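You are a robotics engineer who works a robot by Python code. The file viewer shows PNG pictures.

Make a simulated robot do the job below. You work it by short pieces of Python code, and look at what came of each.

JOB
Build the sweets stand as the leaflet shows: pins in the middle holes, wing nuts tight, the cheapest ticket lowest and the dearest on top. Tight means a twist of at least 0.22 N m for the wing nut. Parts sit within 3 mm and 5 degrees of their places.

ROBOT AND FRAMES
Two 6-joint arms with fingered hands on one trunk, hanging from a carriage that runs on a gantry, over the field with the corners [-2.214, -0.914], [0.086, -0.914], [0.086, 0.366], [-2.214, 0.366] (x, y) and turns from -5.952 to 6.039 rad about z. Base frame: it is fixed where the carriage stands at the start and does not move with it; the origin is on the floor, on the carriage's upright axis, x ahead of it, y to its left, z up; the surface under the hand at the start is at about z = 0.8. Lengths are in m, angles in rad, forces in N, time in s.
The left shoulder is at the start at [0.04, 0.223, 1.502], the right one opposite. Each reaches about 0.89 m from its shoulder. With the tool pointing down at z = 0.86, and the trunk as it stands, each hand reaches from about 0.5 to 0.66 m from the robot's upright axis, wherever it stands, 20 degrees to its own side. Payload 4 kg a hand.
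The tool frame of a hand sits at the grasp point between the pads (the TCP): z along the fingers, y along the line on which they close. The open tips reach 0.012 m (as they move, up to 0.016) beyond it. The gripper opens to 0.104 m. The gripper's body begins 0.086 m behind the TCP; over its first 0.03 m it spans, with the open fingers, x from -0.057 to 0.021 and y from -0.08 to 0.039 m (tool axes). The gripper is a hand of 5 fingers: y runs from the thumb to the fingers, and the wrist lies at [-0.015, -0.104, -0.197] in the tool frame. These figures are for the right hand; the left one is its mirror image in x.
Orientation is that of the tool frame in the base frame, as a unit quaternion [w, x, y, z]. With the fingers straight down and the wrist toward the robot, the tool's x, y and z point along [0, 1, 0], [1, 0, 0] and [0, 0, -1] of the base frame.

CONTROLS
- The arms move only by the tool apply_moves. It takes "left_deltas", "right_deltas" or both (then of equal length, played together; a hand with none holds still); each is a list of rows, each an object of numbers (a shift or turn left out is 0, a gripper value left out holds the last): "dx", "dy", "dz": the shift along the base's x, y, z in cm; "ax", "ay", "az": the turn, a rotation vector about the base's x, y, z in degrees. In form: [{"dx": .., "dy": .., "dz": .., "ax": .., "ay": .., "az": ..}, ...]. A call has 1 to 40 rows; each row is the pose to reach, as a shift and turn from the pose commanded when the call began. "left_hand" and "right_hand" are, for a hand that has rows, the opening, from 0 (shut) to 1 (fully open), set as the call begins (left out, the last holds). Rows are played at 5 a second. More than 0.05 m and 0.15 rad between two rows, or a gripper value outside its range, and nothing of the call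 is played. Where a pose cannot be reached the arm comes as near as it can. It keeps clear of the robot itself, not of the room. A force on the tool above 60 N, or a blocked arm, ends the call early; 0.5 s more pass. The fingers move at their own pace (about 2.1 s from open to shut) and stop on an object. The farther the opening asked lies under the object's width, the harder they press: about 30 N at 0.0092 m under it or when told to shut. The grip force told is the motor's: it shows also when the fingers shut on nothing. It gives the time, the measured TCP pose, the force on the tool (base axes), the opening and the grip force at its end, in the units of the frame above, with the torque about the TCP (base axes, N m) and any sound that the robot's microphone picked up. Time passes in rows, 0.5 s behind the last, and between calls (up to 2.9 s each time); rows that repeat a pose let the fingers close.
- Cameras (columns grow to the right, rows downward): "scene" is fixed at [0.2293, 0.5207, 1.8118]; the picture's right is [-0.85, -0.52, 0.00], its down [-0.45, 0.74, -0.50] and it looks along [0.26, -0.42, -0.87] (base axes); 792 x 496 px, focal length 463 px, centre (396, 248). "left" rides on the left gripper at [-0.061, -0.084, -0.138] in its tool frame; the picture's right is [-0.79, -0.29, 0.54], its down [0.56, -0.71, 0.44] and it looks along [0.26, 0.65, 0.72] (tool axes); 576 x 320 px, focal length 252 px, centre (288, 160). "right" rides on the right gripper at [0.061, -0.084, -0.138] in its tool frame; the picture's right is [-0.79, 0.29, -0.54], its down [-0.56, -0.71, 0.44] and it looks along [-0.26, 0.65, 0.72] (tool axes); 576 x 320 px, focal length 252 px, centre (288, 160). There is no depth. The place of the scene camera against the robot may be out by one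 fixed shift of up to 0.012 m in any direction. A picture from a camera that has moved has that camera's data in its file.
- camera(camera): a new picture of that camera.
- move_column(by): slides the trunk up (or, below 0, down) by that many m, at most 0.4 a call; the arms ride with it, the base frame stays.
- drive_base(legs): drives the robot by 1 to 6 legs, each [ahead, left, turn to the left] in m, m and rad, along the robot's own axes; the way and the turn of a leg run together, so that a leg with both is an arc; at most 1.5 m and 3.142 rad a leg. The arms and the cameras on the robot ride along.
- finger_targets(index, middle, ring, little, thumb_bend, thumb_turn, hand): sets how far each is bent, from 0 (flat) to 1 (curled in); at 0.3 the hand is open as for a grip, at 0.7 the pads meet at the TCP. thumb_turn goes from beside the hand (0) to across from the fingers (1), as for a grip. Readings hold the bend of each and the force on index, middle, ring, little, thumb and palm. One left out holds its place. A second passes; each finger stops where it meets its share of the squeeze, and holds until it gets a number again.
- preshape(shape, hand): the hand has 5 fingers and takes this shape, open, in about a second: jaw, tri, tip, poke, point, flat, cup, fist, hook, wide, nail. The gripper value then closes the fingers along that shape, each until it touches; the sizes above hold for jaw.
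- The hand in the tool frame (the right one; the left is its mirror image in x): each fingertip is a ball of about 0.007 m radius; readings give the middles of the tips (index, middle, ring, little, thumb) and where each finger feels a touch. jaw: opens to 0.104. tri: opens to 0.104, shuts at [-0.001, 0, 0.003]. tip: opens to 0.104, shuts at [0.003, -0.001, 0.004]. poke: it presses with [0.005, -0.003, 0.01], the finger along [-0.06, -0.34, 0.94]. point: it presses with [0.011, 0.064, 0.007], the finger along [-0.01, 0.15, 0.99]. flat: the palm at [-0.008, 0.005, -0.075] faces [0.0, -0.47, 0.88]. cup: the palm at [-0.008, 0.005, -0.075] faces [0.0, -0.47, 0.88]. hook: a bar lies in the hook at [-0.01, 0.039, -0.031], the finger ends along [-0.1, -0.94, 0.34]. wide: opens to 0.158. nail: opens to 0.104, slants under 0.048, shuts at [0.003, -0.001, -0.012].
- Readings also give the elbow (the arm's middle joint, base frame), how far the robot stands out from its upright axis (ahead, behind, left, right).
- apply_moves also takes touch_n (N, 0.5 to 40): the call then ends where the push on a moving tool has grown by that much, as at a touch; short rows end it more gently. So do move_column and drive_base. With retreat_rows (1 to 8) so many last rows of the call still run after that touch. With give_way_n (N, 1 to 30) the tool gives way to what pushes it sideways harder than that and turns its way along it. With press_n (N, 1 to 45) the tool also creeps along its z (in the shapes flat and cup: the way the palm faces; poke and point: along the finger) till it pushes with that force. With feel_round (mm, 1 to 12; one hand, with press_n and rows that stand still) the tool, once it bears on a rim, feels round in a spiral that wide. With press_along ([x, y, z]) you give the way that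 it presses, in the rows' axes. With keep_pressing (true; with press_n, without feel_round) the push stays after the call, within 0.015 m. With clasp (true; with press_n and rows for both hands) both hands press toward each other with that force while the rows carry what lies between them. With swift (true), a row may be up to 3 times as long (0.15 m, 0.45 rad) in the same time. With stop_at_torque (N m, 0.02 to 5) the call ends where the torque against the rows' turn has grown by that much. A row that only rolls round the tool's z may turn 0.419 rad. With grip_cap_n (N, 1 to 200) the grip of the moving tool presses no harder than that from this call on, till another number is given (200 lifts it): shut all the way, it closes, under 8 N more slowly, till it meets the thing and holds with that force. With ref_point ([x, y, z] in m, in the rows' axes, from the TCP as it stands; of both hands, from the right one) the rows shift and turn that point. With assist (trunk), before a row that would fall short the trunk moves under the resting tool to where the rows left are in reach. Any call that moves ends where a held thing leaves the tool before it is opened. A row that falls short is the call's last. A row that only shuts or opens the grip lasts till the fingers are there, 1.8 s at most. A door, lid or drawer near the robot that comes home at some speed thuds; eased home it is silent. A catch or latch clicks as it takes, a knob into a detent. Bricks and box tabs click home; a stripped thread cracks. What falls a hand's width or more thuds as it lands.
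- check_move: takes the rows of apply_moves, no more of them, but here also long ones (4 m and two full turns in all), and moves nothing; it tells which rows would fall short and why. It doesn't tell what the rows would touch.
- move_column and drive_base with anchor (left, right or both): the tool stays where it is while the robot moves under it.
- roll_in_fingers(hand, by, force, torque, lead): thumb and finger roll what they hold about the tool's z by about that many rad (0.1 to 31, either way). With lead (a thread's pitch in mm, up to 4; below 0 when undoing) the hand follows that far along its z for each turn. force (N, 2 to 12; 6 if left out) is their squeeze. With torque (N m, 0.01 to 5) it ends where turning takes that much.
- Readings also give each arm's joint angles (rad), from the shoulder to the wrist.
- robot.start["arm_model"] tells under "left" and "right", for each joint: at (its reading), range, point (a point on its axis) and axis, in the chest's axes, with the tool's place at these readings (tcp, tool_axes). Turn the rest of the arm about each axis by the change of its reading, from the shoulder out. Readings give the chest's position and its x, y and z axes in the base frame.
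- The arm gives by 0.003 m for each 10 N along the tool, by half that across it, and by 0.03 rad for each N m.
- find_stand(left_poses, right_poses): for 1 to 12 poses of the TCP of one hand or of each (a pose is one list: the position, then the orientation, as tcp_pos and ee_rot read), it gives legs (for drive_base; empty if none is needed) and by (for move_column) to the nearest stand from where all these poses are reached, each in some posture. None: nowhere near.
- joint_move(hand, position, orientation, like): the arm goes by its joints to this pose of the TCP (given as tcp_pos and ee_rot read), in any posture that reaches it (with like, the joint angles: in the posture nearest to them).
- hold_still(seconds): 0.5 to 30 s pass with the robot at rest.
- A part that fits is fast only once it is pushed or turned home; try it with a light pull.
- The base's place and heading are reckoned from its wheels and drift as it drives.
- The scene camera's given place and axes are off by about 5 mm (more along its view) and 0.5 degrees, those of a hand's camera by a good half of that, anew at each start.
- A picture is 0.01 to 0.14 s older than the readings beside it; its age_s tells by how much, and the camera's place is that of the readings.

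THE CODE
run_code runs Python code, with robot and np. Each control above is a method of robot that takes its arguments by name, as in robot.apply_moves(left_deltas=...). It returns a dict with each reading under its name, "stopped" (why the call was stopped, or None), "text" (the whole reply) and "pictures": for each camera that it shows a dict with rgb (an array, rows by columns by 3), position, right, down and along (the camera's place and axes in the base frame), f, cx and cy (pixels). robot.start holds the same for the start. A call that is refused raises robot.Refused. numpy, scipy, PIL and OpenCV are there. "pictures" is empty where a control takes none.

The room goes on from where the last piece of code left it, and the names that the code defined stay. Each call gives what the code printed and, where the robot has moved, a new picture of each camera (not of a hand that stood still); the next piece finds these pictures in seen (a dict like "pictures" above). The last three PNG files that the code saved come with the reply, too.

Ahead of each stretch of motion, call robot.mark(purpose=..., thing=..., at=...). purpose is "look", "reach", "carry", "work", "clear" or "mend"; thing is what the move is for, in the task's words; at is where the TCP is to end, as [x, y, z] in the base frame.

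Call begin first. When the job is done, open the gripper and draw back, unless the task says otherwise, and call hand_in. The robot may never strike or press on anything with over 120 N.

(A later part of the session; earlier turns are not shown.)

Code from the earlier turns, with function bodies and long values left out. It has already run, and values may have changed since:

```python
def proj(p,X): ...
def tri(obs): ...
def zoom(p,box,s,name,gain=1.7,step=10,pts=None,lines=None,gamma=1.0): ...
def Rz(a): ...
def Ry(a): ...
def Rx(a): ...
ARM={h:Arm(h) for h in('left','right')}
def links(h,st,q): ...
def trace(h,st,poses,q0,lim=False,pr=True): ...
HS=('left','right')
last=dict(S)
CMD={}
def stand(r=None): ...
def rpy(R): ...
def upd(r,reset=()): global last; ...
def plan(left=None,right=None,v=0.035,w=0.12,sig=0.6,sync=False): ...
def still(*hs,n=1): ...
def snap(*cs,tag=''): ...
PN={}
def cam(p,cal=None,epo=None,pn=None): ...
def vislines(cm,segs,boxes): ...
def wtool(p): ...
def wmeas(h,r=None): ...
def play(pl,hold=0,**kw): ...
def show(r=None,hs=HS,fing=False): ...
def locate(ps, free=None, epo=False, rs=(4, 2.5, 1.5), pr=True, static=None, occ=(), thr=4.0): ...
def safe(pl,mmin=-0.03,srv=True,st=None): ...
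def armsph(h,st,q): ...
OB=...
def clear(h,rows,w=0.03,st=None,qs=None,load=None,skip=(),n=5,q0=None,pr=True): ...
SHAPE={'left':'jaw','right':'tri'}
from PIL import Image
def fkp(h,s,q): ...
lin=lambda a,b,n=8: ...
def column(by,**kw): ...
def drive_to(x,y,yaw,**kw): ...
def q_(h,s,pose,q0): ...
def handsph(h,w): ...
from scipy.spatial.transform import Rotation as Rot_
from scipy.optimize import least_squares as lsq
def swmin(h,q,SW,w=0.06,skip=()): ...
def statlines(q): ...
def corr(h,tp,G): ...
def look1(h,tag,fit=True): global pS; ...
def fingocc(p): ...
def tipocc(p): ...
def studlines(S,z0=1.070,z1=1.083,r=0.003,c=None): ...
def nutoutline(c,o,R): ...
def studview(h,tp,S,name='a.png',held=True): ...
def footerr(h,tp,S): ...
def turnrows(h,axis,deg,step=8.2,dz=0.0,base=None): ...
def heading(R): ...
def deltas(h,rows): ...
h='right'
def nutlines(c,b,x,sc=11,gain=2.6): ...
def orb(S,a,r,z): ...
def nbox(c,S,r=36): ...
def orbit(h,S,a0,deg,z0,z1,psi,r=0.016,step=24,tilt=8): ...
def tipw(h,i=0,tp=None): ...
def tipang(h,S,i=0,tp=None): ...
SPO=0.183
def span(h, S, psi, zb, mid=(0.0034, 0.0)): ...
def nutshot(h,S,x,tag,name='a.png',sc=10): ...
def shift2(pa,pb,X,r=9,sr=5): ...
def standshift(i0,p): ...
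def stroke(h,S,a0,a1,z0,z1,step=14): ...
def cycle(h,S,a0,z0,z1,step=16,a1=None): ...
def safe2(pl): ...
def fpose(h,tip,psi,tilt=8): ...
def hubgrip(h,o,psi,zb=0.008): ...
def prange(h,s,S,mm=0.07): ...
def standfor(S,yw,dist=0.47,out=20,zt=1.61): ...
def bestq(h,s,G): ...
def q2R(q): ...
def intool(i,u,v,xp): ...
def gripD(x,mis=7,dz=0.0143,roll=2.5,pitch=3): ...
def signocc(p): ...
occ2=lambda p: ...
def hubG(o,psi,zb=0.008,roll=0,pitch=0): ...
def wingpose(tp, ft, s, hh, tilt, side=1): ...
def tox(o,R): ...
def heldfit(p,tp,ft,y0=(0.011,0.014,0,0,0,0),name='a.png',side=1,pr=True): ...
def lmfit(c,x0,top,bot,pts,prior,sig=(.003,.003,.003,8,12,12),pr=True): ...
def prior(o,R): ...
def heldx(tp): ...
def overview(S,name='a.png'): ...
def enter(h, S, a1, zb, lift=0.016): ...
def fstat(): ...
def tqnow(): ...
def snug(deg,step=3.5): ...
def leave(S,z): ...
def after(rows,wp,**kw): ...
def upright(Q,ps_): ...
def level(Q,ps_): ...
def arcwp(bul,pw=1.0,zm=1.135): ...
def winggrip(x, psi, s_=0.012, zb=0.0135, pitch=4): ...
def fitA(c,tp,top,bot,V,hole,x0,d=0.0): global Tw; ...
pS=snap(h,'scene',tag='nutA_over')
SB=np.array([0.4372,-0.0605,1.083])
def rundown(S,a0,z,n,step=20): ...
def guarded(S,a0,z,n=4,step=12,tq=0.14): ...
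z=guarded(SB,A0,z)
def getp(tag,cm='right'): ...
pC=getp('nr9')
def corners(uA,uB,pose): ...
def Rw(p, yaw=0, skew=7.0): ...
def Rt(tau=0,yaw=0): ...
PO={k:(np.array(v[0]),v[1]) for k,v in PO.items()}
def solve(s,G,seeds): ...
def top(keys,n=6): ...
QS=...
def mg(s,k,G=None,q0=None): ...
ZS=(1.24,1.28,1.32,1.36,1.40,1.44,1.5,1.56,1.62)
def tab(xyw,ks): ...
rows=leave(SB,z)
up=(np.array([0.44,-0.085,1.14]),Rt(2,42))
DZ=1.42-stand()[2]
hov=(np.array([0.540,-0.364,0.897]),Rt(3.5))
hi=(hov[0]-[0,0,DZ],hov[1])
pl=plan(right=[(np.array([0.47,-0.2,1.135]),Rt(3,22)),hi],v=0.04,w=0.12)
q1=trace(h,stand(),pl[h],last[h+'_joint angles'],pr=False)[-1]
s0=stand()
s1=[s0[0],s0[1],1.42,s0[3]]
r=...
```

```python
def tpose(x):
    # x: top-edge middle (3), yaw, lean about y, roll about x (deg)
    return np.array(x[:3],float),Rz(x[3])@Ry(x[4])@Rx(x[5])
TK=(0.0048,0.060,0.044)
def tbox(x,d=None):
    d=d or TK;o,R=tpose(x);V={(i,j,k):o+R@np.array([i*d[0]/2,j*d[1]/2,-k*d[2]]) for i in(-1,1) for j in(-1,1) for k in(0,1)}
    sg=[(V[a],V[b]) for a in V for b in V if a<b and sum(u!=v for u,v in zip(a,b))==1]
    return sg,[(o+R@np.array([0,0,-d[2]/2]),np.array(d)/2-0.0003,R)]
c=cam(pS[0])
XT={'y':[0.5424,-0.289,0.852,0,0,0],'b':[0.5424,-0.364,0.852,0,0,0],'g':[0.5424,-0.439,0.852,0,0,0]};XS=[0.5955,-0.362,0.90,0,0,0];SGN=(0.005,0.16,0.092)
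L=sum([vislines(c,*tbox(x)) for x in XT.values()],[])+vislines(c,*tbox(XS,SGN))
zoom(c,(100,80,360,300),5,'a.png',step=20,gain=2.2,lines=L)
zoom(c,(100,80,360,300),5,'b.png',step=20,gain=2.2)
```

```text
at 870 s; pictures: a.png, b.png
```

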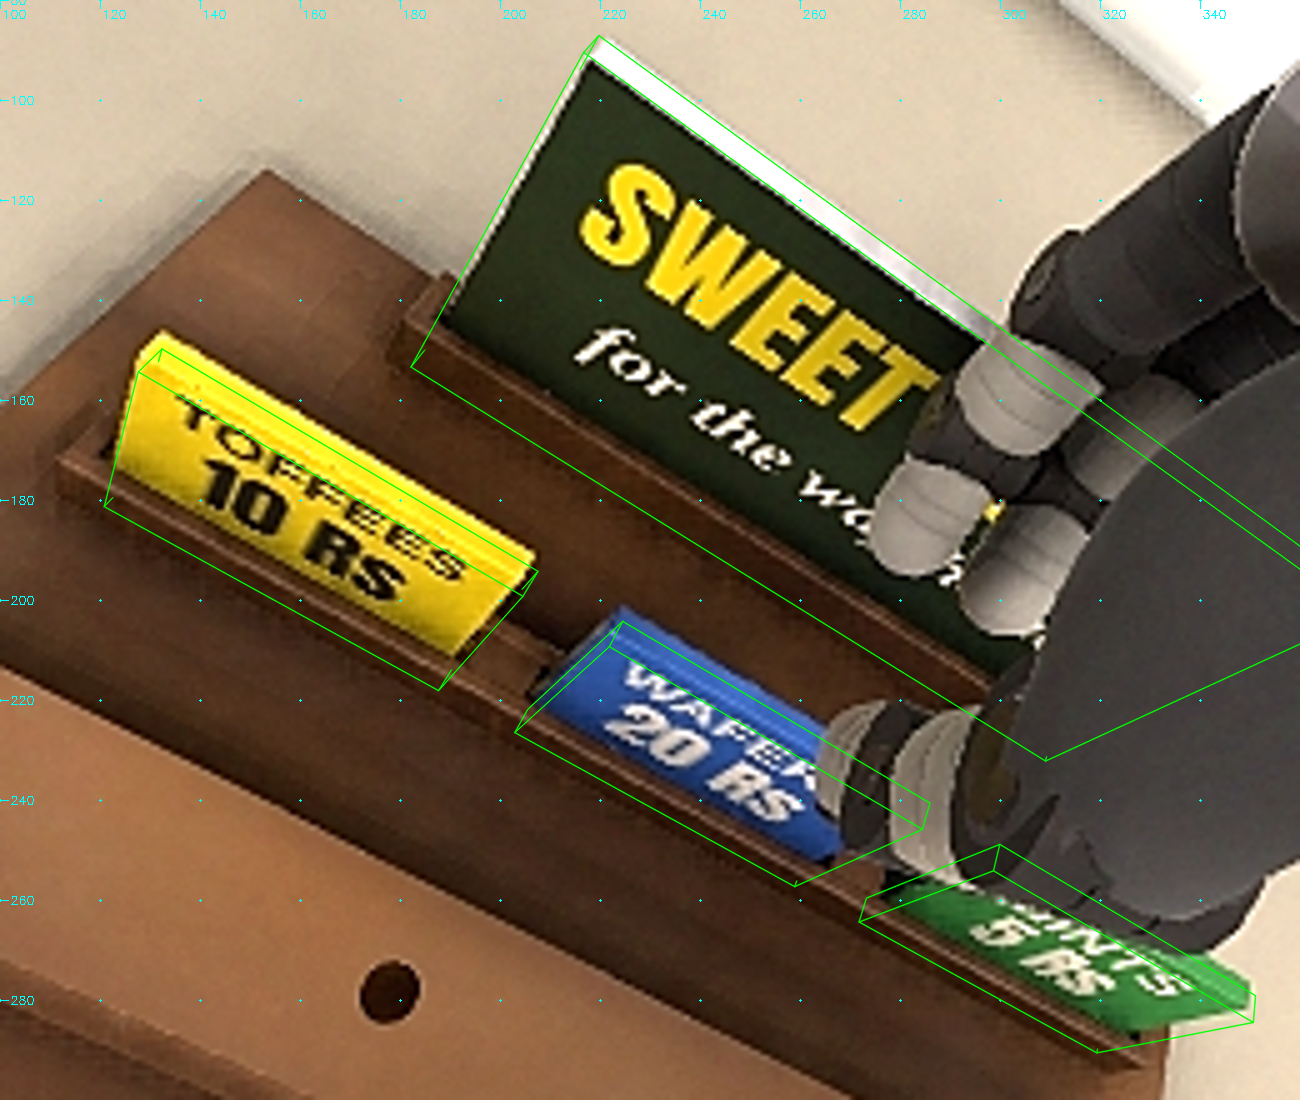

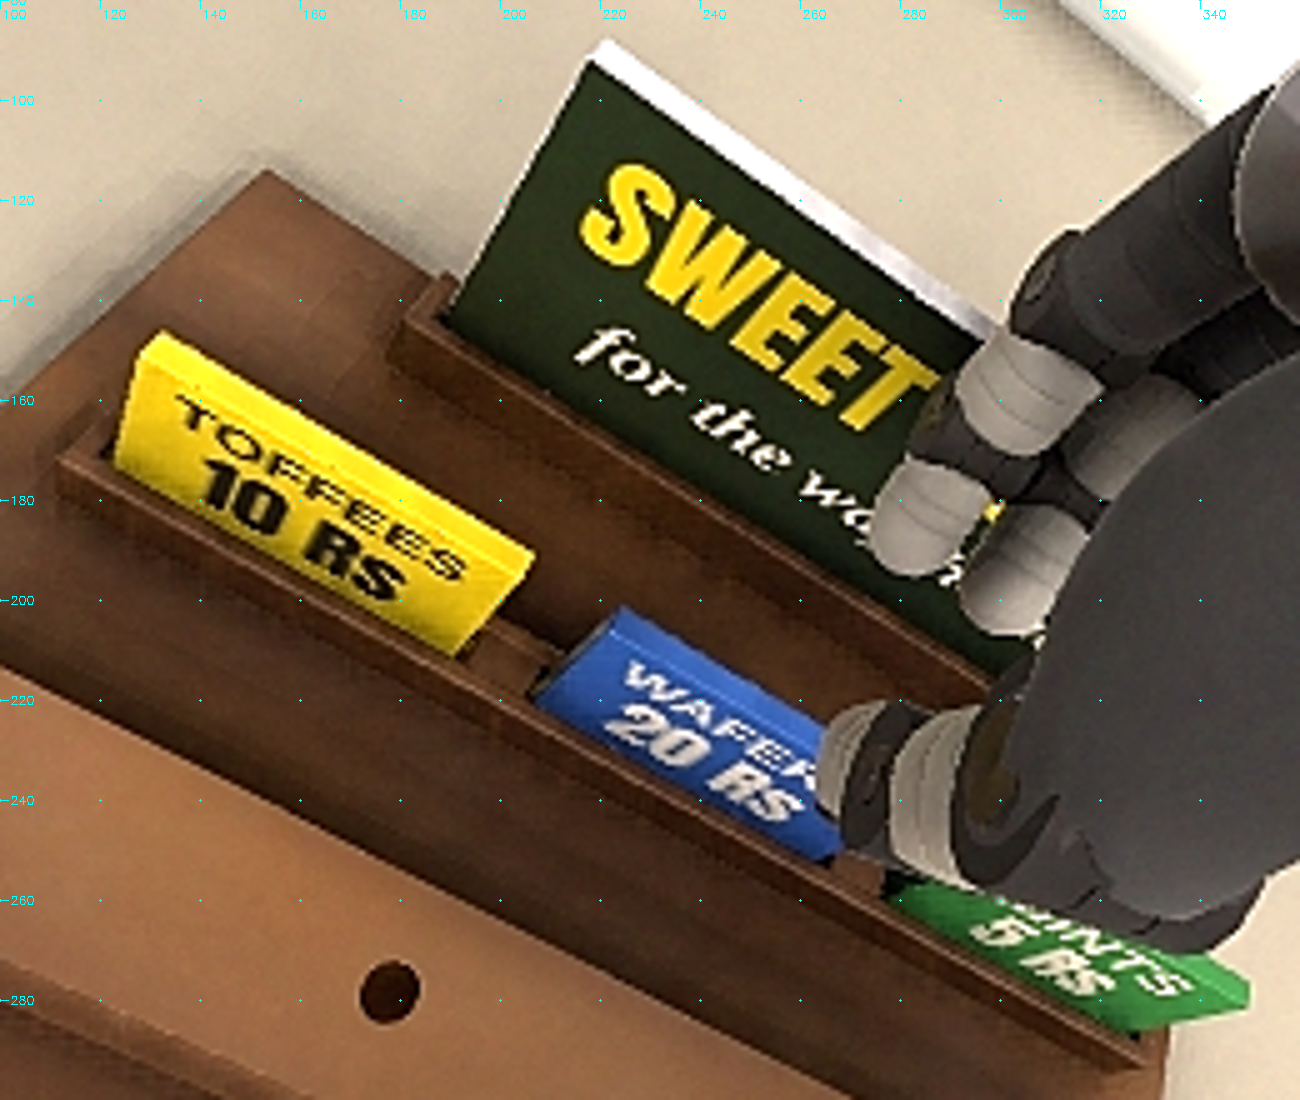

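```python
pH=pS[0]
locate([pC],static=['TR','TT'],rs=(3,2,1.5));locate([pH],static=['TR'],rs=(3,2,1.5))
cC,cH=cam(pC),cam(pH)
for nm,a,b in [('y LB',(108.9,118.5),(132.6,146)),('y LF',(112.8,118.8),(127.7,150.5)),('y RB',(113.8,86),(207.2,190.7)),('y RF',(117.9,86.3),(204,195.5)),('b LB',(115.4,78.7),(224.8,201)),('b LF',(119.3,79),(221.8,205.7)),('g RB',(124.1,20),(349.6,276)),('g RF',(127.6,20.3),(349.6,281.3)),
    ('s LB',(58.9,72.5),(221.5,87.6)),('s LF',(65.3,73),(218,91.6)),('wall LF',(115.6,132.3),(111.2,172)),('wall LB',(104.3,131.3),(120,161.6)),('swall LF',(73.6,111.5),(180.2,143)),('swall LB',(59.6,110.3),(189,134.5)),('tray LB',(46,138.3),(153.2,113.7))]:
    X,e=tri([(cC,*a),(cH,*b)]);print(nm,np.round(X,4),e)
```

```text
epo [ 0.0034  0.0012 -0.0032] r/TR:54(0.12) r/TT:10(0.16)
epo [ 0.0034  0.0012 -0.0032] r/TR:14(0.07)
y LB [ 0.5459 -0.2577  0.8539] [array([-0.25, -0.2 ]), array([-0.59,  0.24])]
y LF [ 0.5412 -0.2578  0.8543] [array([-0.07, -0.05]), array([-0.15,  0.07])]
y RB [ 0.546  -0.317   0.8535] [array([-0.21, -0.23]), array([-0.5 ,  0.24])]
y RF [ 0.5407 -0.3169  0.8548] [array([-0.08, -0.09]), array([-0.21,  0.1 ])]
b LB [ 0.5457 -0.3322  0.8533] [array([-0.43, -0.54]), array([-1.08,  0.52])]
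b LF [ 0.5406 -0.3319  0.8548] [array([-0.26, -0.32]), array([-0.67,  0.33])]
g RB [ 0.5454 -0.4646  0.8543] [array([-0.02, -0.08]), array([-0.14,  0.03])]
g RF [ 0.5402 -0.464   0.8561] [array([0.05, 0.21]), array([ 0.36, -0.07])]
s LB [ 0.5992 -0.2826  0.8988] [array([-0.43, -0.6 ]), array([-0.94,  0.31])]
s LF [ 0.5931 -0.283   0.8995] [array([-0.14, -0.2 ]), array([-0.32,  0.11])]
wall LF [ 0.5358 -0.2533  0.8252] [array([0.28, 0.19]), array([ 0.63, -0.3 ])]
wall LB [ 0.5484 -0.2525  0.8235] [array([1.2 , 0.83]), array([ 2.48, -1.13])]
swall LF [ 0.5882 -0.2769  0.8275] [array([-0.08, -0.08]), array([-0.15,  0.06])]
swall LB [ 0.6037 -0.2774  0.8244] [array([-0.27, -0.27]), array([-0.45,  0.17])]
tray LB [ 0.6124 -0.2382  0.8102] [array([-0.11, -0.09]), array([-0.17,  0.06])]
at 870 s; pictures: none, as the robot has not moved
```

```python
TK=(0.005,0.060,0.045)
XT={'y':[0.5432,-0.2874,0.853,0,0,0],'b':[0.5432,-0.3622,0.853,0,0,0],'g':[0.5430,-0.437,0.853,0,0,0]};XS=[0.596,-0.3625,0.899,0,0,0]
tp=wtool(pH)
G=(np.array([0.543,-0.3612,0.8468]),Rt(3.5));Gc=corr(h,tp,G)
pl=plan(right=[(Gc[0]+[-0.001,0,0.015],Gc[1],0.018),(Gc[0],Gc[1],0.008)],sig=0.5)
safe(pl);clear(h,pl[h],0.02,skip=('tickets',))
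r=play(pl);show(r,hs=[h],fing=True)
tp=look1(h,'blue_down');c=cam(pS[0]);print(tp[0],PN.get(pS[0]['i']))
L=sum([vislines(c,*tbox(x)) for x in XT.values()],[])+vislines(c,*tbox(XS,SGN))
zoom(c,(190,110,370,270),7,'a.png',step=20,gain=2.4,lines=L)
```

```text
right 6 rows m 0.74 |q6| 0.48 dq 0.07 end [-0.01  0.72  0.    1.04  0.57 -0.48  0.32]
  clear right sign-hand9 7mm@5; rack-hand24 15mm@5; tray-hand24 27mm@5; table-hand24 35mm@5; rack-arm21 149mm@5
t 871.7 stopped: None | stand [-0.149  0.013  1.423  0.531]
  right [ 0.543  -0.362   0.8472] [ 0.2 -3.4 -0.4] err [-0.7 -0.6  0.3] [ 0.2  0.1 -0.7] F [-0.2, -0.3, -0.7] T [0.0, 0.0, 0.0] w 0.0201 g 0.1 q [-0.03  0.72  0.    1.06  0.56 -0.48  0.35]
    ff [0.1, 0.0, 0.1, 0.0, 0.0, 0.0] tips [[0.0066, 0.0173, 0.0041], [-0.01, 0.0179, 0.0043], [-0.0264, -0.0069, -0.0546], [-0.0423, -0.0102, -0.0617], [0.0, -0.0189, 0.0029]]
   stops so far: 1, the hardest at 65 N
[ 0.5429 -0.3611  0.8473] [-0.      0.0009  0.0003  0.0005 -0.0001  0.0003]
at 872 s; pictures: scene, right, a.png
```

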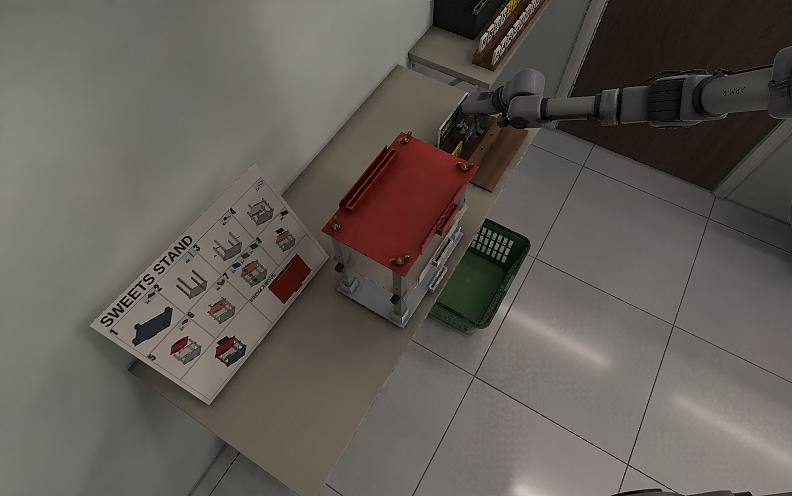

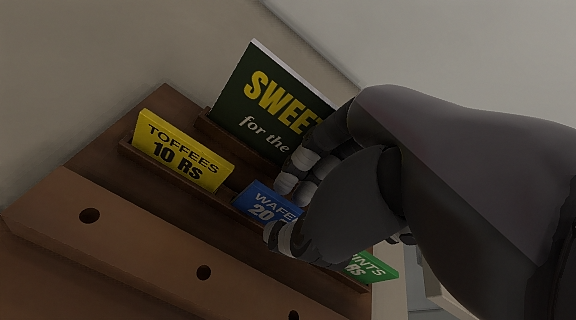

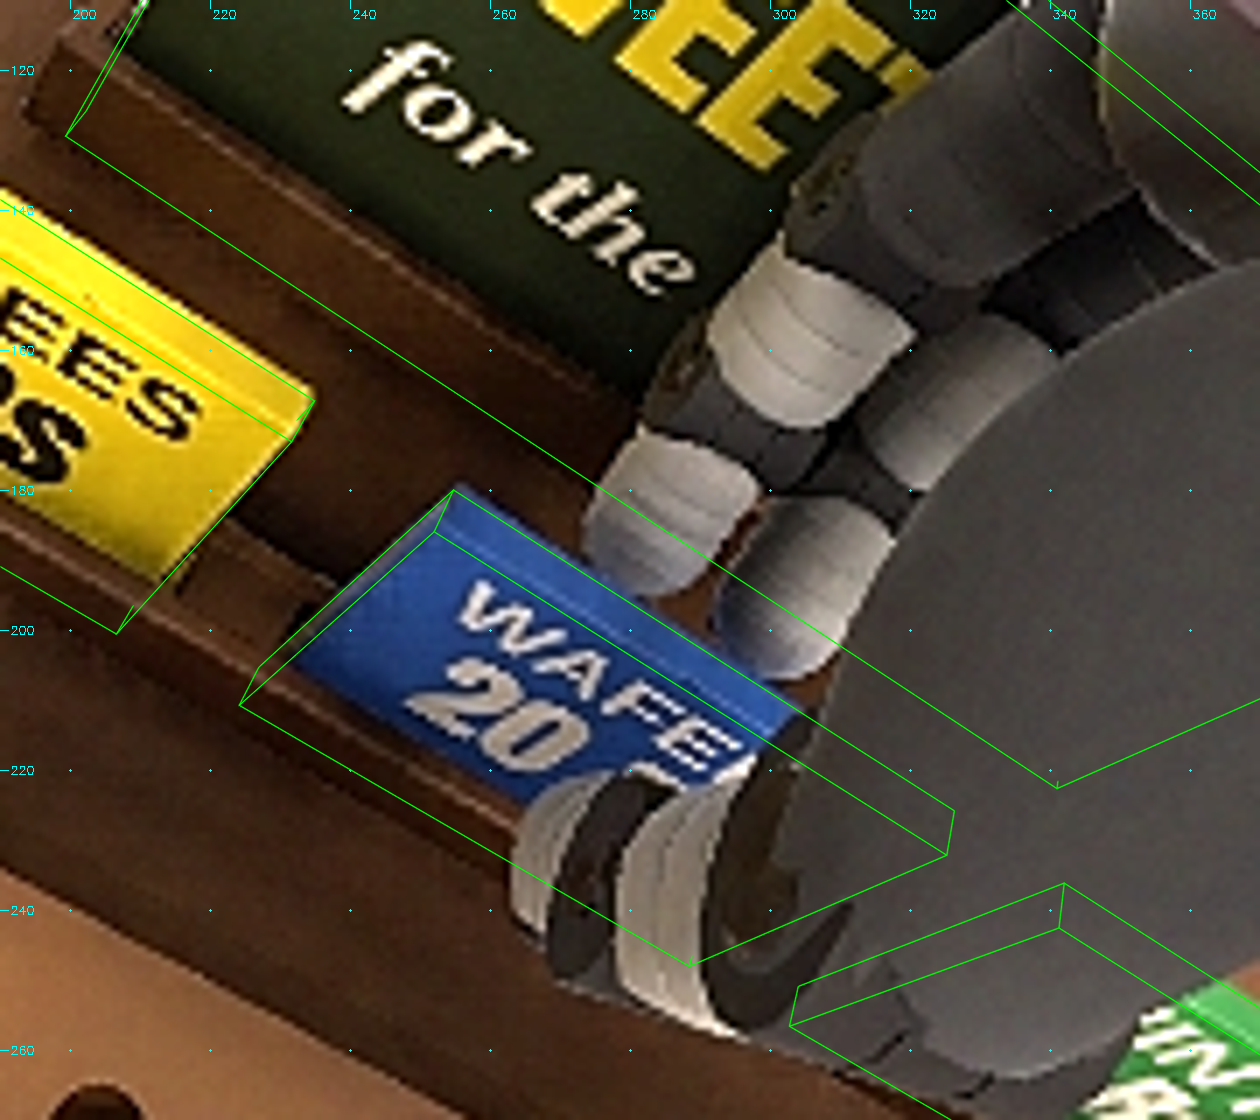

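```python
r=play(still(h,n=5),right_hand=0.0,grip_cap_n=8);show(r,hs=[h],fing=True);print(r.get('right_touch'))
tp0=look1(h,'blue_shut')
if r['right_grip_force']>3:
    robot.mark(purpose='carry',thing='ticket WAFERS 20',at=[0.409,0.064,1.105])
    p0,R0=CMD[h]
    pl=plan(right=[(p0+[0,0,0.02],R0,0.008),(p0+[-0.008,0,0.075],R0,0.02)],sig=0.5);safe(pl)
    r=play(pl);show(r,hs=[h],fing=True);print(r.get('right_touch'))
    tp=look1(h,'blue_up');c=cam(pS[0])
    zoom(c,(200,150,340,270),9,'a.png',step=20,gain=2.4)
```

```text
t 874.0 stopped: None | stand [-0.149  0.013  1.423  0.531]
  right [ 0.5426 -0.3621  0.8469] [ 0.  -3.4 -0.3] err [-1.1 -0.7  0. ] [ 0.1  0.1 -0.6] F [-0.3, 0.5, -0.3] T [0.0, -0.02, 0.01] w 0.0021 g 8.3 q [-0.03  0.72  0.    1.06  0.56 -0.48  0.35]
    ff [3.7, 3.6, 0.0, 0.0, 6.9, 0.0] tips [[0.006, 0.0058, 0.0039], [-0.0109, 0.0058, 0.0039], [-0.0269, -0.0055, -0.0655], [-0.0421, -0.0076, -0.0686], [0.0, -0.0088, 0.0022]]
   stops so far: 1, the hardest at 65 N
[[0.0058, 0.0011, 0.0042], [-0.0102, 0.0009, 0.0036], None, None, [-0.0003, -0.0038, 0.0016]]
  right 8 rows m 0.75 |q6| 0.48 dq 0.09 end [-0.25  0.92  0.    1.38  0.53 -0.58  0.65]
t 875.9 stopped: None | stand [-0.15   0.013  1.423  0.531]
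  right [ 0.5343 -0.3628  0.921 ] [ 0.  -3.4 -0.4] err [-1.4 -1.4 -0.9] [ 0.1  0.1 -0.7] F [-0.3, -0.4, -0.6] T [-0.02, 0.0, -0.01] w 0.0009 g 8.1 q [-0.26  0.92  0.    1.38  0.52 -0.57  0.67]
    ff [4.1, 3.2, 0.0, 0.0, 7.3, 0.1] tips [[0.0055, 0.0068, 0.0036], [-0.0109, 0.0058, 0.0039], [-0.0272, -0.0053, -0.0658], [-0.0428, -0.0079, -0.07], [0.0011, -0.0093, 0.0035]]
   stops so far: 1, the hardest at 65 N
[[0.0061, 0.0018, 0.0042], [-0.01, 0.0006, 0.0037], None, None, [-0.0002, -0.0032, 0.0026]]
at 876 s; pictures: scene, right, a.png
```

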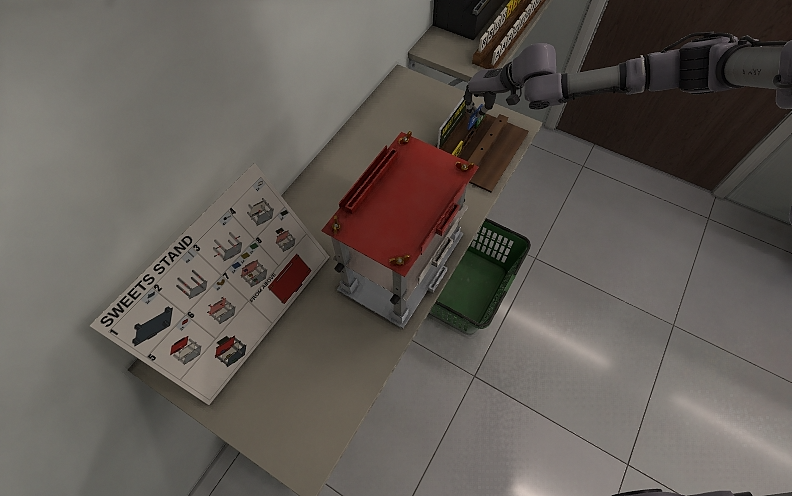

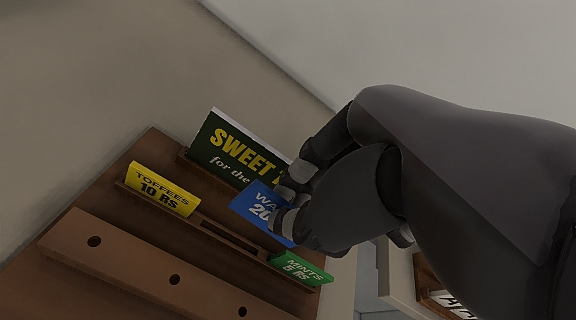

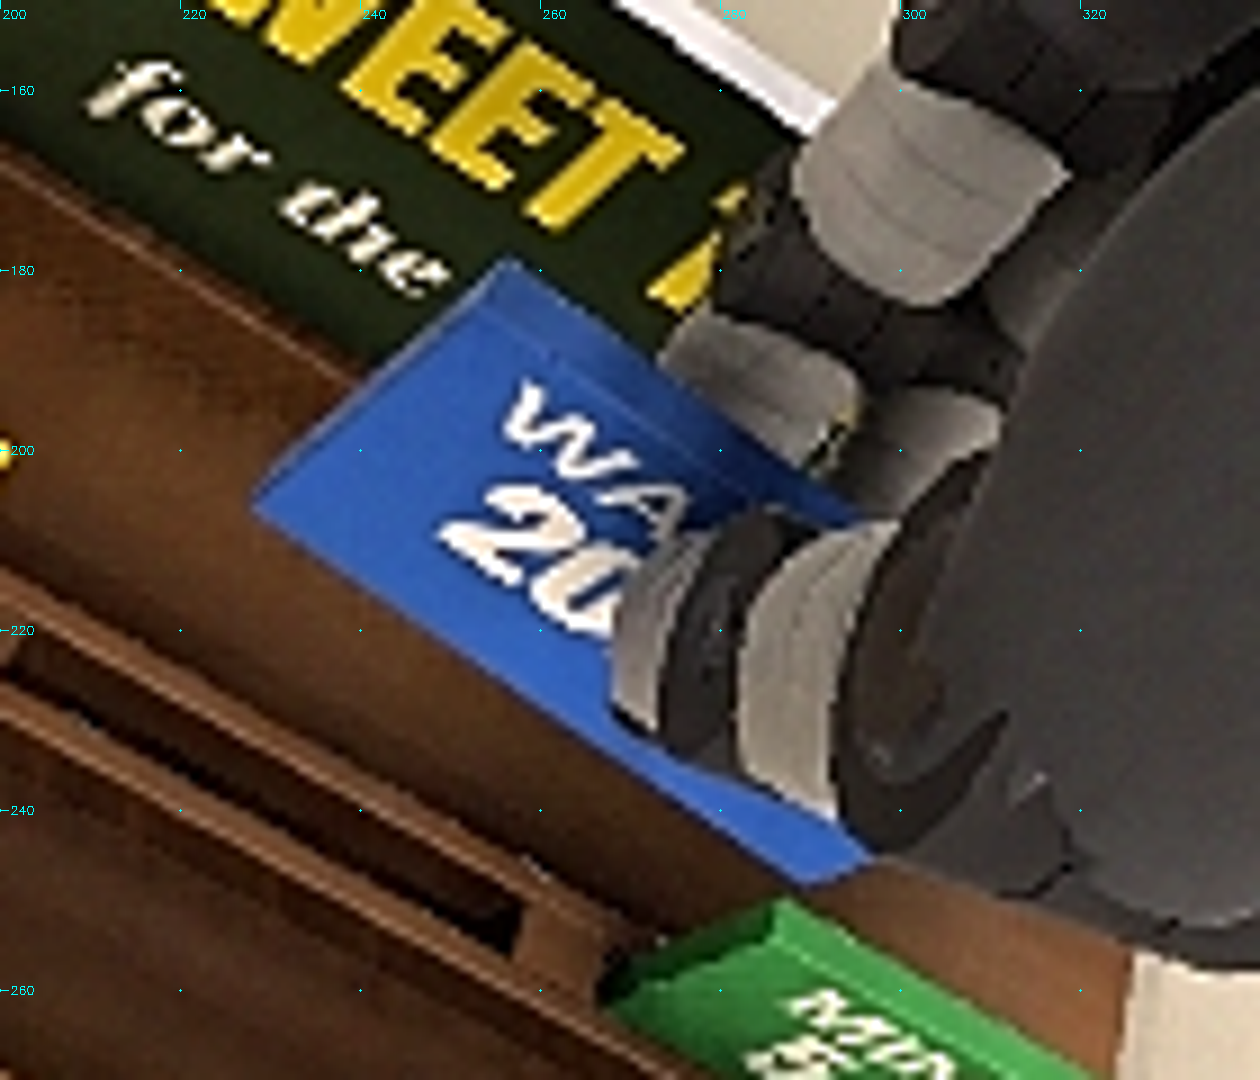

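```python
def tfit(c,x0,pts,lines=(),d=None,sig=(.002,.002,.001,3,6,3),free_h=False,pr=True,extra=None):
    # pts: ((i,j,k),(u,v)); lines: ((i,j,k),(i,j,k),[(u,v)..])
    d=np.array(d or TK,float);x0=np.array(x0,float);sig=np.array(sig,float)
    def V(x,dd,a):o,R=tpose(x);return o+R@np.array([a[0]*dd[0]/2,a[1]*dd[1]/2,-a[2]*dd[2]])
    def res(zz):
        x=x0+zz[:6]*sig;dd=d+[0,0,zz[6]*(0.002 if free_h else 1e-6)];out=[]
        for a,u in pts:out+=list((proj(c,V(x,dd,a))-u)/0.4)
        for a,b,U_ in lines:
            A,B=proj(c,V(x,dd,a)),proj(c,V(x,dd,b));t=(B-A)/np.linalg.norm(B-A);out+=[((np.array(u)-A)@[t[1],-t[0]])/0.35 for u in U_]
        return np.r_[out,zz,extra(x) if extra else []]
    s=lsq(res,np.zeros(7),diff_step=None,x_scale=1.0,jac='3-point');x=x0+s.x[:6]*sig
    if pr:print(np.round(x,4),'+-',np.round(np.sqrt(np.diag(np.linalg.inv(s.jac.T@s.jac)))[:6]*sig,4),'h %.4f'%(d[2]+s.x[6]*0.002*free_h),'cost %.1f'%s.cost,np.round(s.fun,1))
    return x
def tfoot(x,d=None):o,R=tpose(x);return o+R@[0,0,-(d or TK)[2]]
def x_of(o,R):return np.r_[o,Rot_.from_matrix(R).as_euler('ZYX',degrees=True)]
def inh(x,tp):o,R=tpose(x);return (tp[1].T@(o-tp[0]),tp[1].T@R)
def outh(H,tp):return x_of(tp[0]+tp[1]@H[0],tp[1]@H[1])
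def tool4(H,x):o,R=tpose(x);Rt_=R@H[1].T;return (o-Rt_@H[0],Rt_)
H0=inh(XT['b'],tp0);x0=outh(H0,tp);print(x0)
ptsb=[((1,1,0),(256.5,178.4)),((-1,1,0),(252.5,184.3)),((-1,1,1),(227.8,206.5)),((-1,-1,1),(290,248.3))]
lnb=[((1,1,0),(1,-1,0),[(273,189.8),(294.5,207)]),((-1,-1,1),(-1,-1,0),[(297,245.7)])]
xb=tfit(c,x0,ptsb,lnb,free_h=True)
xb=tfit(c,x0,ptsb,lnb)
HB=inh(xb,tp);print(HB[0],tp[1].T@(tfoot(xb)-tp[0]))
zoom(c,(215,165,315,260),11,'a.png',step=20,gain=2.4,lines=vislines(c,*tbox(xb)))
```

```text
[ 0.5356 -0.3628  0.9267 -0.0782  0.06   -0.0753]
[ 0.5346 -0.3631  0.9266 -4.4441 -3.5304 -0.8821] +- [0.0006 0.0003 0.0008 0.4425 1.0713 0.5253] h 0.0443 cost 5.8 [-0.6  0.2  0.8 -0.2  0.1 -0.5 -0.4  0.2  1.9 -1.9  0.3 -0.5 -0.1 -0.1 -1.5 -0.6 -0.3 -0.3]
[ 0.5345 -0.3631  0.9267 -4.5616 -3.986  -1.0782] +- [0.0006 0.0003 0.0007 0.3618 0.4456 0.3169] h 0.0450 cost 5.9 [-0.6  0.2  0.7 -0.2  0.3 -0.4 -0.6  0.1  1.8 -1.9  0.3 -0.5 -0.1  0.  -1.5 -0.7 -0.3 -0. ]
[-0.0013 -0.0001 -0.006 ] [-0.0024  0.0003  0.039 ]
at 876 s; pictures: a.png
```

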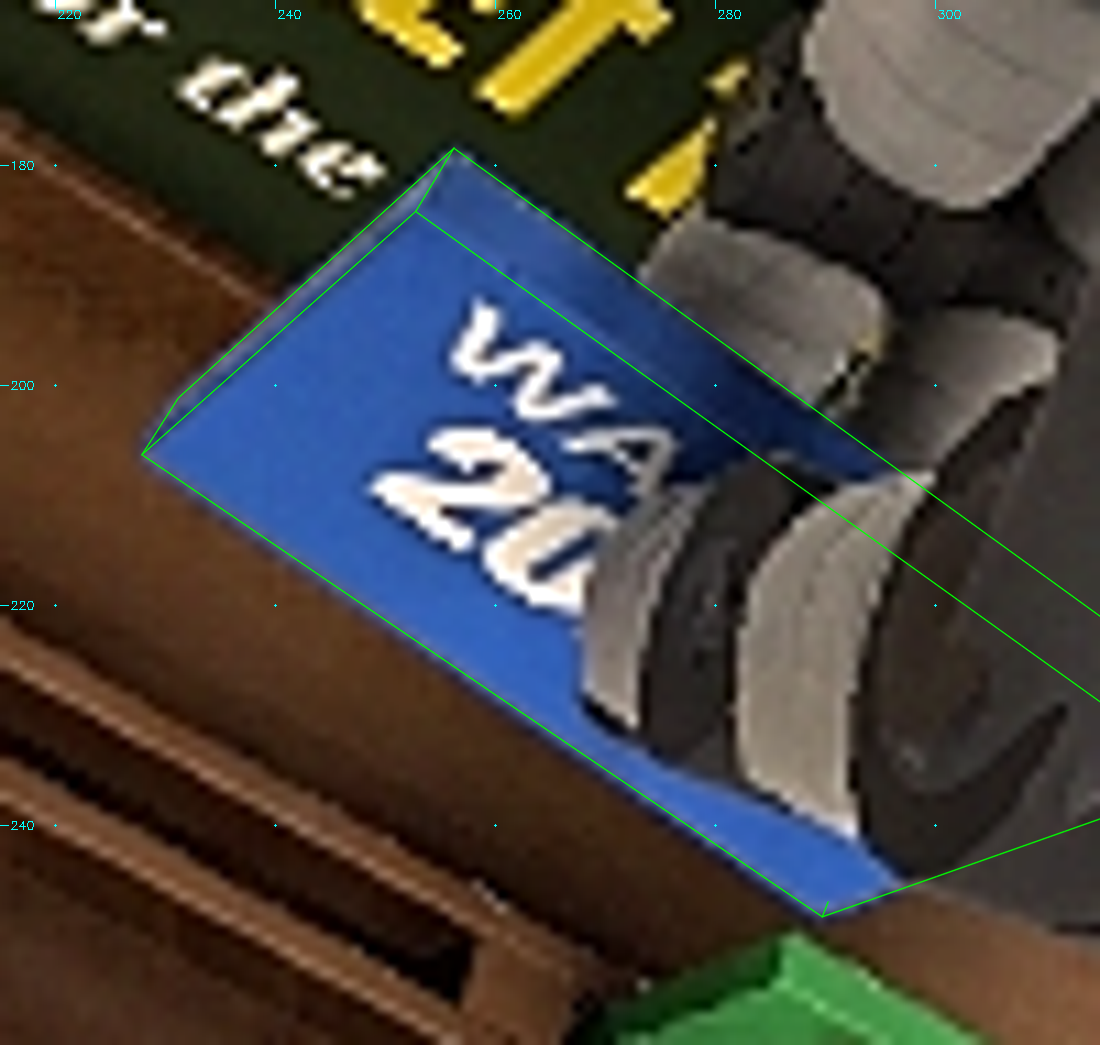

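```python
def sh_(k,d):return (PO[k][0]+d,PO[k][1])
def evalst(xyw,zy,zg):
    o={}
    for k,zt in (('y',zy),('g',zg)):
        s=[xyw[0],xyw[1],zt,np.radians(xyw[2])]
        for nm,kk,d in ((k+'p',k+'p',[0,0,0]),(k+'h',k+'p',[-0.01,0,0.05]),(k+'s',k+'s',[0,0,-0.01]),(k+'v',k+'s',[-0.035,0,0.015])):
            o[nm]=mg(s,kk,sh_(kk,np.array(d)))[0]
    s=[xyw[0],xyw[1],1.61,np.radians(xyw[2])];o['bs']=mg(s,'bs',sh_('bs',np.array([0,0,0.04])))[0]
    return o
out=[]
for x in (-0.11,-0.09,-0.07):
  for y in (0.25,0.27,0.29):
    for yw in (22,26,30):
      for zy,zg in ((1.33,1.33),(1.31,1.31),(1.35,1.29)):
        o=evalst([x,y,yw],zy,zg);out.append((min(o.values()),x,y,yw,zy,zg,o))
for r_ in sorted(out,key=lambda a:-a[0])[:14]:print(np.round(r_[:6],2),' '.join('%s %.2f'%kv for kv in r_[6].items()))
```

```text
[ 0.17 -0.09  0.29 26.    1.35  1.29] yp 0.46 yh 0.27 ys 0.23 yv 0.18 gp 0.17 gh 0.44 gs 0.24 gv 0.17 bs 0.36
[ 0.13 -0.11  0.27 26.    1.35  1.29] yp 0.50 yh 0.39 ys 0.21 yv 0.13 gp 0.16 gh 0.44 gs 0.20 gv 0.14 bs 0.40
[ 0.08 -0.11  0.27 30.    1.35  1.29] yp 0.37 yh 0.14 ys 0.17 yv 0.13 gp 0.20 gh 0.08 gs 0.28 gv 0.22 bs 0.37
[ 0.08 -0.09  0.27 26.    1.35  1.29] yp 0.44 yh 0.27 ys 0.17 yv 0.08 gp 0.30 gh 0.14 gs 0.17 gv 0.10 bs 0.36
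[ 0.07 -0.09  0.29 22.    1.35  1.29] yp 0.49 yh 0.50 ys 0.15 yv 0.07 gp 0.11 gh 0.41 gs 0.16 gv 0.09 bs 0.39
[ 0.05 -0.09  0.27 26.    1.33  1.33] yp 0.41 yh 0.15 ys 0.17 yv 0.08 gp 0.05 gh 0.39 gs 0.17 gv 0.11 bs 0.36
[ 0.04 -0.11  0.25 26.    1.35  1.29] yp 0.50 yh 0.39 ys 0.13 yv 0.04 gp 0.29 gh 0.40 gs 0.14 gv 0.07 bs 0.41
[ 0.04 -0.11  0.25 26.    1.31  1.31] yp 0.46 yh 0.23 ys 0.13 yv 0.04 gp 0.19 gh 0.46 gs 0.14 gv 0.07 bs 0.41
[ 0.04 -0.11  0.25 26.    1.33  1.33] yp 0.48 yh 0.33 ys 0.13 yv 0.04 gp 0.04 gh 0.39 gs 0.15 gv 0.08 bs 0.41
[ 0.03 -0.11  0.27 22.    1.35  1.29] yp 0.46 yh 0.58 ys 0.11 yv 0.03 gp 0.10 gh 0.40 gs 0.12 gv 0.06 bs 0.44
[ 0.02 -0.07  0.29 22.    1.35  1.29] yp 0.52 yh 0.39 ys 0.11 yv 0.02 gp 0.26 gh 0.50 gs 0.13 gv 0.05 bs 0.34
[ 0.01 -0.07  0.29 22.    1.31  1.31] yp 0.47 yh 0.18 ys 0.10 yv 0.01 gp 0.15 gh 0.43 gs 0.13 gv 0.06 bs 0.34
[ 0.   -0.11  0.27 26.    1.31  1.31] yp 0.46 yh 0.21 ys 0.15 yv 0.12 gp 0.00 gh 0.37 gs 0.20 gv 0.14 bs 0.40
[-0.01 -0.11  0.29 30.    1.35  1.29] yp 0.40 yh 0.15 ys 0.15 yv 0.09 gp -0.01 gh 0.37 gs 0.35 gv 0.30 bs 0.38
at 876 s; pictures: none, as the robot has not moved
```

```python
def tload(H,d=None,r=0.003):
    d=d or TK;ny=max(3,int(d[1]/0.015));P=[H[0]+H[1]@np.array([0,y,-z_]) for y in np.linspace(-d[1]/2+r,d[1]/2-r,ny+1) for z_ in np.linspace(r,d[2]-r,4)]
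    return np.array(P),np.full(len(P),r)
s0=stand();s1=[s0[0],s0[1],1.61,s0[3]];s2=[-0.09,0.29,1.61,np.radians(26)]
ql=last['left_joint angles'];qr=last['right_joint angles']
for zt in (1.61,1.35,1.28):
    s=[s2[0],s2[1],zt,s2[3]];P=fkp('left',s,ql);print(zt,P[0]);clear('left',[P],0.066,st=s,qs=[ql])
for s in lin(s1,s2,5):
    P=fkp(h,s,qr);print(P[0],end='');clear(h,[P],0.005,st=s,qs=[qr],load=tload(HB),n=3)
Ph,Rr=handsph('left',0.066);P=fkp('left',s2,ql);print((P[0]+Ph@P[1].T)[:,1].max())
pl_=snap('left',tag='leftpark');cl=cam(pl_)
print(cl['position'])
Image.fromarray(zoom(cl,(0,0,576,200),2.4,None,step=50,gain=2.0,lines=[([x,0.93,z_],[x+0.2,0.93,z_]) for x in (0.02,0.22,0.42) for z_ in (0.1,0.5,0.9,1.0)])).save('a.png')
```

```text
1.61 [0.3925 0.8324 1.2797]
  clear left goods-hand39 2mm@0; goods-arm21 58mm@0; wall-hand40 469mm@0; wall-arm21 503mm@0; table-hand6 504mm@0
1.35 [0.3925 0.8324 1.0197]
  clear left goods-hand39 2mm@0; goods-arm21 58mm@0; table-hand6 305mm@0; table-arm7 384mm@0; leaflet-hand24 426mm@0
1.28 [0.3925 0.8324 0.9497]
  clear left goods-hand39 2mm@0; goods-arm21 58mm@0; table-hand24 263mm@0; table-arm7 328mm@0; leaflet-hand24 393mm@0
[ 0.5337 -0.3635  1.1086]  clear right sign-load19 178mm@0; sign-hand0 204mm@0; tickets-load19 216mm@0
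[ 0.5412 -0.3075  1.1086]  clear right sign-load19 175mm@0; redT-load19 197mm@0; nutFR-load17 197mm@0
[ 0.5484 -0.2513  1.1086]  clear right redT-load19 140mm@0; nutFR-load17 141mm@0; post1-1-load18 151mm@0
[ 0.5554 -0.195   1.1086]  clear right redT-load19 84mm@0; nutFR-load18 85mm@0; post1-1-load18 94mm@0
[ 0.5621 -0.1385  1.1086]  clear right redT-load19 28mm@0; nutFR-load18 28mm@0; post1-1-load18 38mm@0
0.908910107503447
[0.2969 0.6497 1.2563]
at 876 s; pictures: a.png
```

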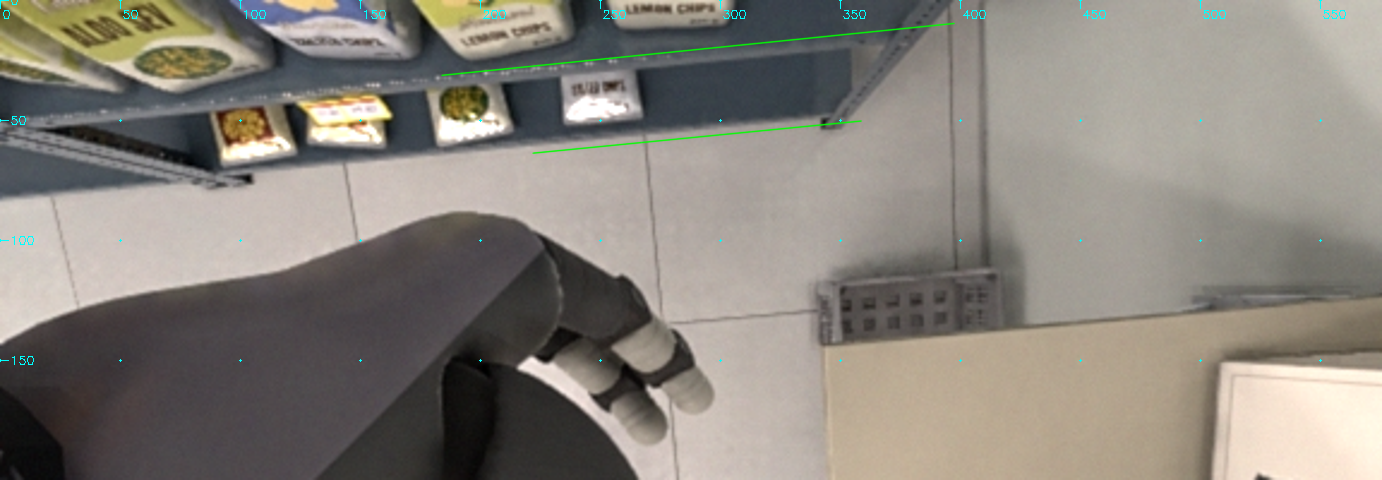

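```python
def ymax(q,s=s2):
    P=fkp('left',s,q);Ph,Rr=handsph('left',0.066);Pa,Ra=armsph('left',s,q);return max(((P[0]+Ph@P[1].T)[:,1]+Rr).max(),(Pa[:,1]+Ra).max())
ql=np.array(ql,float);s3=[s2[0],s2[1],1.28,s2[3]]
for dq in ([0,-0.15,0,0,0,0,0],[-0.3,-0.1,0,0.3,0,0,0],[-0.45,-0.1,0,0.5,0,0,0],[-0.4,-0.12,0,0.6,0,0.2,0],[0,-0.1,0,0,0.3,0,0],[0,-0.1,0,0,-0.3,0,0],[-0.3,-0.12,0,0.4,-0.25,0,0]):
    q=ql+dq;P=fkp('left',s3,q);print(dq,'ymax %.3f'%ymax(q),'m %.2f'%ARM['left'].margin(q),P[0],links('left',s3,q)['el'],end='');clear('left',[P],0.066,st=s3,qs=[q],skip=('goods',),n=2)
```

```text
[0, -0.15, 0, 0, 0, 0, 0] ymax 0.860 m 0.18 [0.4385 0.7383 0.9496] [0.1065 0.6274 1.0841]  clear left table-hand6 185mm@0; table-arm7 295mm@0
[-0.3, -0.1, 0, 0.3, 0, 0, 0] ymax 0.850 m 0.23 [0.3615 0.7377 0.873 ] [0.0354 0.6119 1.0089]  clear left table-hand24 144mm@0; table-arm3 282mm@0
[-0.45, -0.1, 0, 0.5, 0, 0, 0] ymax 0.828 m 0.23 [0.3292 0.7201 0.8615] [-0.0031  0.593   0.98  ]  clear left table-hand24 133mm@0; table-arm21 279mm@0
[-0.4, -0.12, 0, 0.6, 0, 0.2, 0] ymax 0.824 m 0.21 [0.3945 0.7377 0.9471] [0.0132 0.5934 0.9888]  clear left table-hand6 188mm@0; table-arm7 302mm@0
[0, -0.1, 0, 0, 0.3, 0, 0] ymax 0.879 m 0.23 [0.4467 0.7111 0.9674] [0.0988 0.6428 1.0842]  clear left table-hand6 168mm@0; leaflet-hand0 289mm@0
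[0, -0.1, 0, 0, -0.3, 0, 0] ymax 0.907 m 0.23 [0.3946 0.8291 0.9479] [0.0988 0.6428 1.0842]  clear left table-hand24 251mm@0; table-arm7 305mm@0
[-0.3, -0.12, 0, 0.4, -0.25, 0, 0] ymax 0.860 m 0.21 [0.3544 0.7806 0.9066] [0.0385 0.6057 1.0088]  clear left table-hand24 190mm@0; table-arm7 288mm@0
at 876 s; pictures: none, as the robot has not moved
```

```python
r=column(float(1.61-stand()[2]))
s1=stand();s2=[-0.09,0.29,s1[2],np.radians(26)]
SLOT={'top':np.array([0.4096,0.0640,1.0795]),'shelf':np.array([0.4086,0.0638,0.9525]),'base':np.array([0.4088,0.064,0.8215])}
Gw=tool4(HB,[0.397,0.058,1.0795+0.032+TK[2],-0.9,0,0])
q2=q_(h,s2,Gw,[-0.48,0.44,0,2.04,-0.04,-1.02,0.77]);print(np.round(q2,2),ARM[h].margin(q2),Gw[0],rpy(Gw[1]))
Gr=fkp(h,s1,q2);qL2=np.array(last['left_joint angles'])+[-0.3,-0.12,0,0.4,0,0,0];GL=fkp('left',s1,qL2);print(Gr[0],GL[0])
pl=plan(left=[GL],right=[Gr],v=0.04,w=0.1,sync=True);safe(pl);clear(h,pl[h],0.005,load=tload(HB));clear('left',pl['left'],0.066)
for s in lin(s1,s2,6):
    P=fkp(h,s,q2);print(P[0],end='');clear(h,[P],0.005,st=s,qs=[q2],load=tload(HB),n=2)
print(ymax(qL2,s2))
```

```text
t 878.8 stopped: None | stand [-0.15   0.011  1.608  0.531]
  left [0.2941 0.5936 1.278 ] [-13.8  47.8 111. ] err [2.1 2.7 0. ] [-0.   0.1 -0.1] F [0.1, 0.0, 1.1] T [0.0, -0.02, 0.02] w 0.0657 g 0.0 q [ 0.88  0.13  0.    1.04  0.3  -1.77  1.56]
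  right [ 0.5348 -0.3639  1.107 ] [ 0.  -3.4 -0.4] err [-1.  -2.5 -1.9] [ 0.1  0.1 -0.7] F [-0.2, -0.1, -0.4] T [0.0, -0.03, -0.01] w 0.0009 g 7.7 q [-0.26  0.93  0.    1.39  0.52 -0.58  0.68]
   stops so far: 1, the hardest at 65 N
[-0.58  0.71  0.    2.18  0.09 -1.04  0.94] 0.3378597266625123 [0.3969 0.0594 1.1505] [1.4 0.5 3.3]
[ 0.3532 -0.1809  1.1505] [0.2828 0.4874 1.2376]
  left 9 rows m 0.21 |q6| 1.76 dq 0.08 end [ 0.58  0.01  0.    1.44  0.31 -1.77  1.56]
  right 9 rows m 0.34 |q6| 0.59 dq 0.14 end [-0.58  0.71  0.    2.18  0.09 -1.04  0.94]
  clear right nutNR-load19 100mm@8; redT-load19 103mm@8; post-1-1-load19 113mm@8; nutNR-hand1 115mm@8; redT-hand0 123mm@8
  clear left goods-hand39 252mm@0; goods-arm21 305mm@0; nutNL-hand24 328mm@8; redT-hand24 337mm@8; post-11-hand24 341mm@8
[ 0.3532 -0.1809  1.1505]  clear right nutNR-load19 100mm@0; redT-load19 103mm@0
[ 0.3622 -0.133   1.1505]  clear right nutNR-load19 65mm@0; redT-load19 70mm@0
[ 0.3711 -0.0849  1.1505]  clear right nutNR-load15 50mm@0; redT-load11 59mm@0
[ 0.3798 -0.0369  1.1505]  clear right nutNR-load3 42mm@0; redTl-load15 42mm@0
[0.3884 0.0113 1.1505]  clear right redTh-load19 34mm@0; redTl-load3 35mm@0
[0.3969 0.0595 1.1505]  clear right redTl-load19 31mm@0; redTh-load19 32mm@0
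0.8386577614514503
at 879 s; pictures: scene, right, left
```

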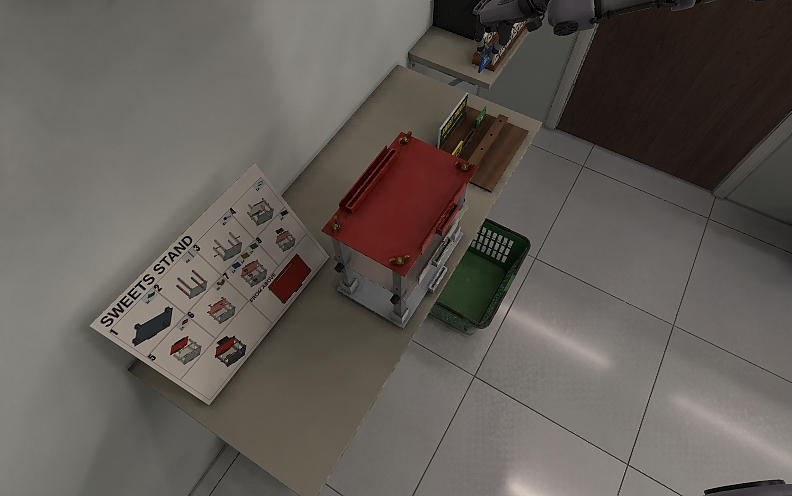

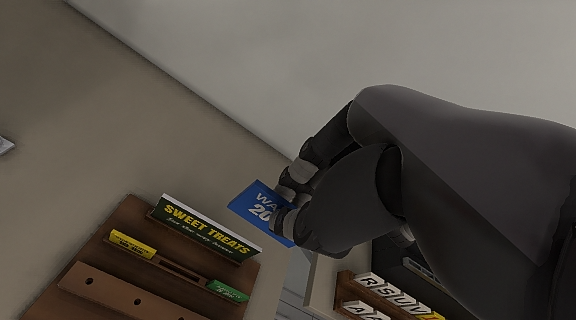

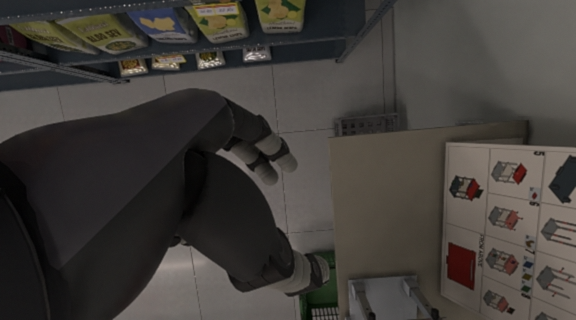

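```python
r=play(pl);show(r)
if not r['stopped']:
    r=drive_to(s2[0],s2[1],s2[3])
    pS=snap(h,'scene',tag='blue_over');locate(pS[:1],epo=True,rs=(9,5,2.5,1.5))
    for h_ in HS:CMD[h_]=wmeas(h_)
    tp=wtool(pS[0]);c=cam(pS[0]);print(tp[0],rpy(tp[1]),stand())
    zoom(c,(150,100,370,300),6,'a.png',step=20,gain=2.2,lines=statlines(pS[0])+vislines(c,*tbox(outh(HB,tp))))
```

```text
t 881.1 stopped: None | stand [-0.15   0.011  1.608  0.531]
  left [0.2858 0.4883 1.2391] [-23.8  50.   98.1] err [3.1 0.9 1.5] [-0.1  0.1  0.1] F [-0.4, 0.6, 0.5] T [0.03, 0.0, -0.02] w 0.0657 g 0.0 q [ 0.58  0.01  0.    1.46  0.3  -1.78  1.57]
  right [ 0.3522 -0.1831  1.1493] [1.4 0.2 7. ] err [-1.  -2.2 -1.2] [ 0.1 -0.3 -0.6] F [-0.4, 0.2, -1.1] T [-0.01, 0.02, 0.03] w 0.0011 g 7.9 q [-0.61  0.73  0.    2.18  0.07 -1.01  0.98]
   stops so far: 1, the hardest at 65 N
t 883.2 stopped: None | stand [-0.084  0.292  1.608  0.451]
  left [0.3891 0.7295 1.2389] [-23.7  50.   93.6] err [0. 0. 0.] [0. 0. 0.] F [0.5, -0.1, 0.7] T [0.0, -0.03, 0.0] w 0.0657 g 0.0 q [ 0.58  0.01  0.    1.46  0.3  -1.79  1.57]
  right [0.404  0.0576 1.151 ] [1.5 0.3 2.4] err [0. 0. 0.] [0. 0. 0.] F [0.1, -0.4, 0.2] T [0.0, 0.01, 0.0] w 0.0011 g 8.6 q [-0.61  0.73  0.    2.17  0.08 -1.01  0.98]
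   stops so far: 1, the hardest at 65 N
epo [ 0.0023  0.0006 -0.0082] r/B:24(0.44) r/S-11:19(0.16) r/SHs:22(0.11) r/TT:99(0.29)
[0.4025 0.0578 1.1486] [1.4 0.3 2.1] [-0.0839, 0.2916, 1.6079, 0.4512594954945164]
at 883 s; pictures: scene, right, left, a.png
```

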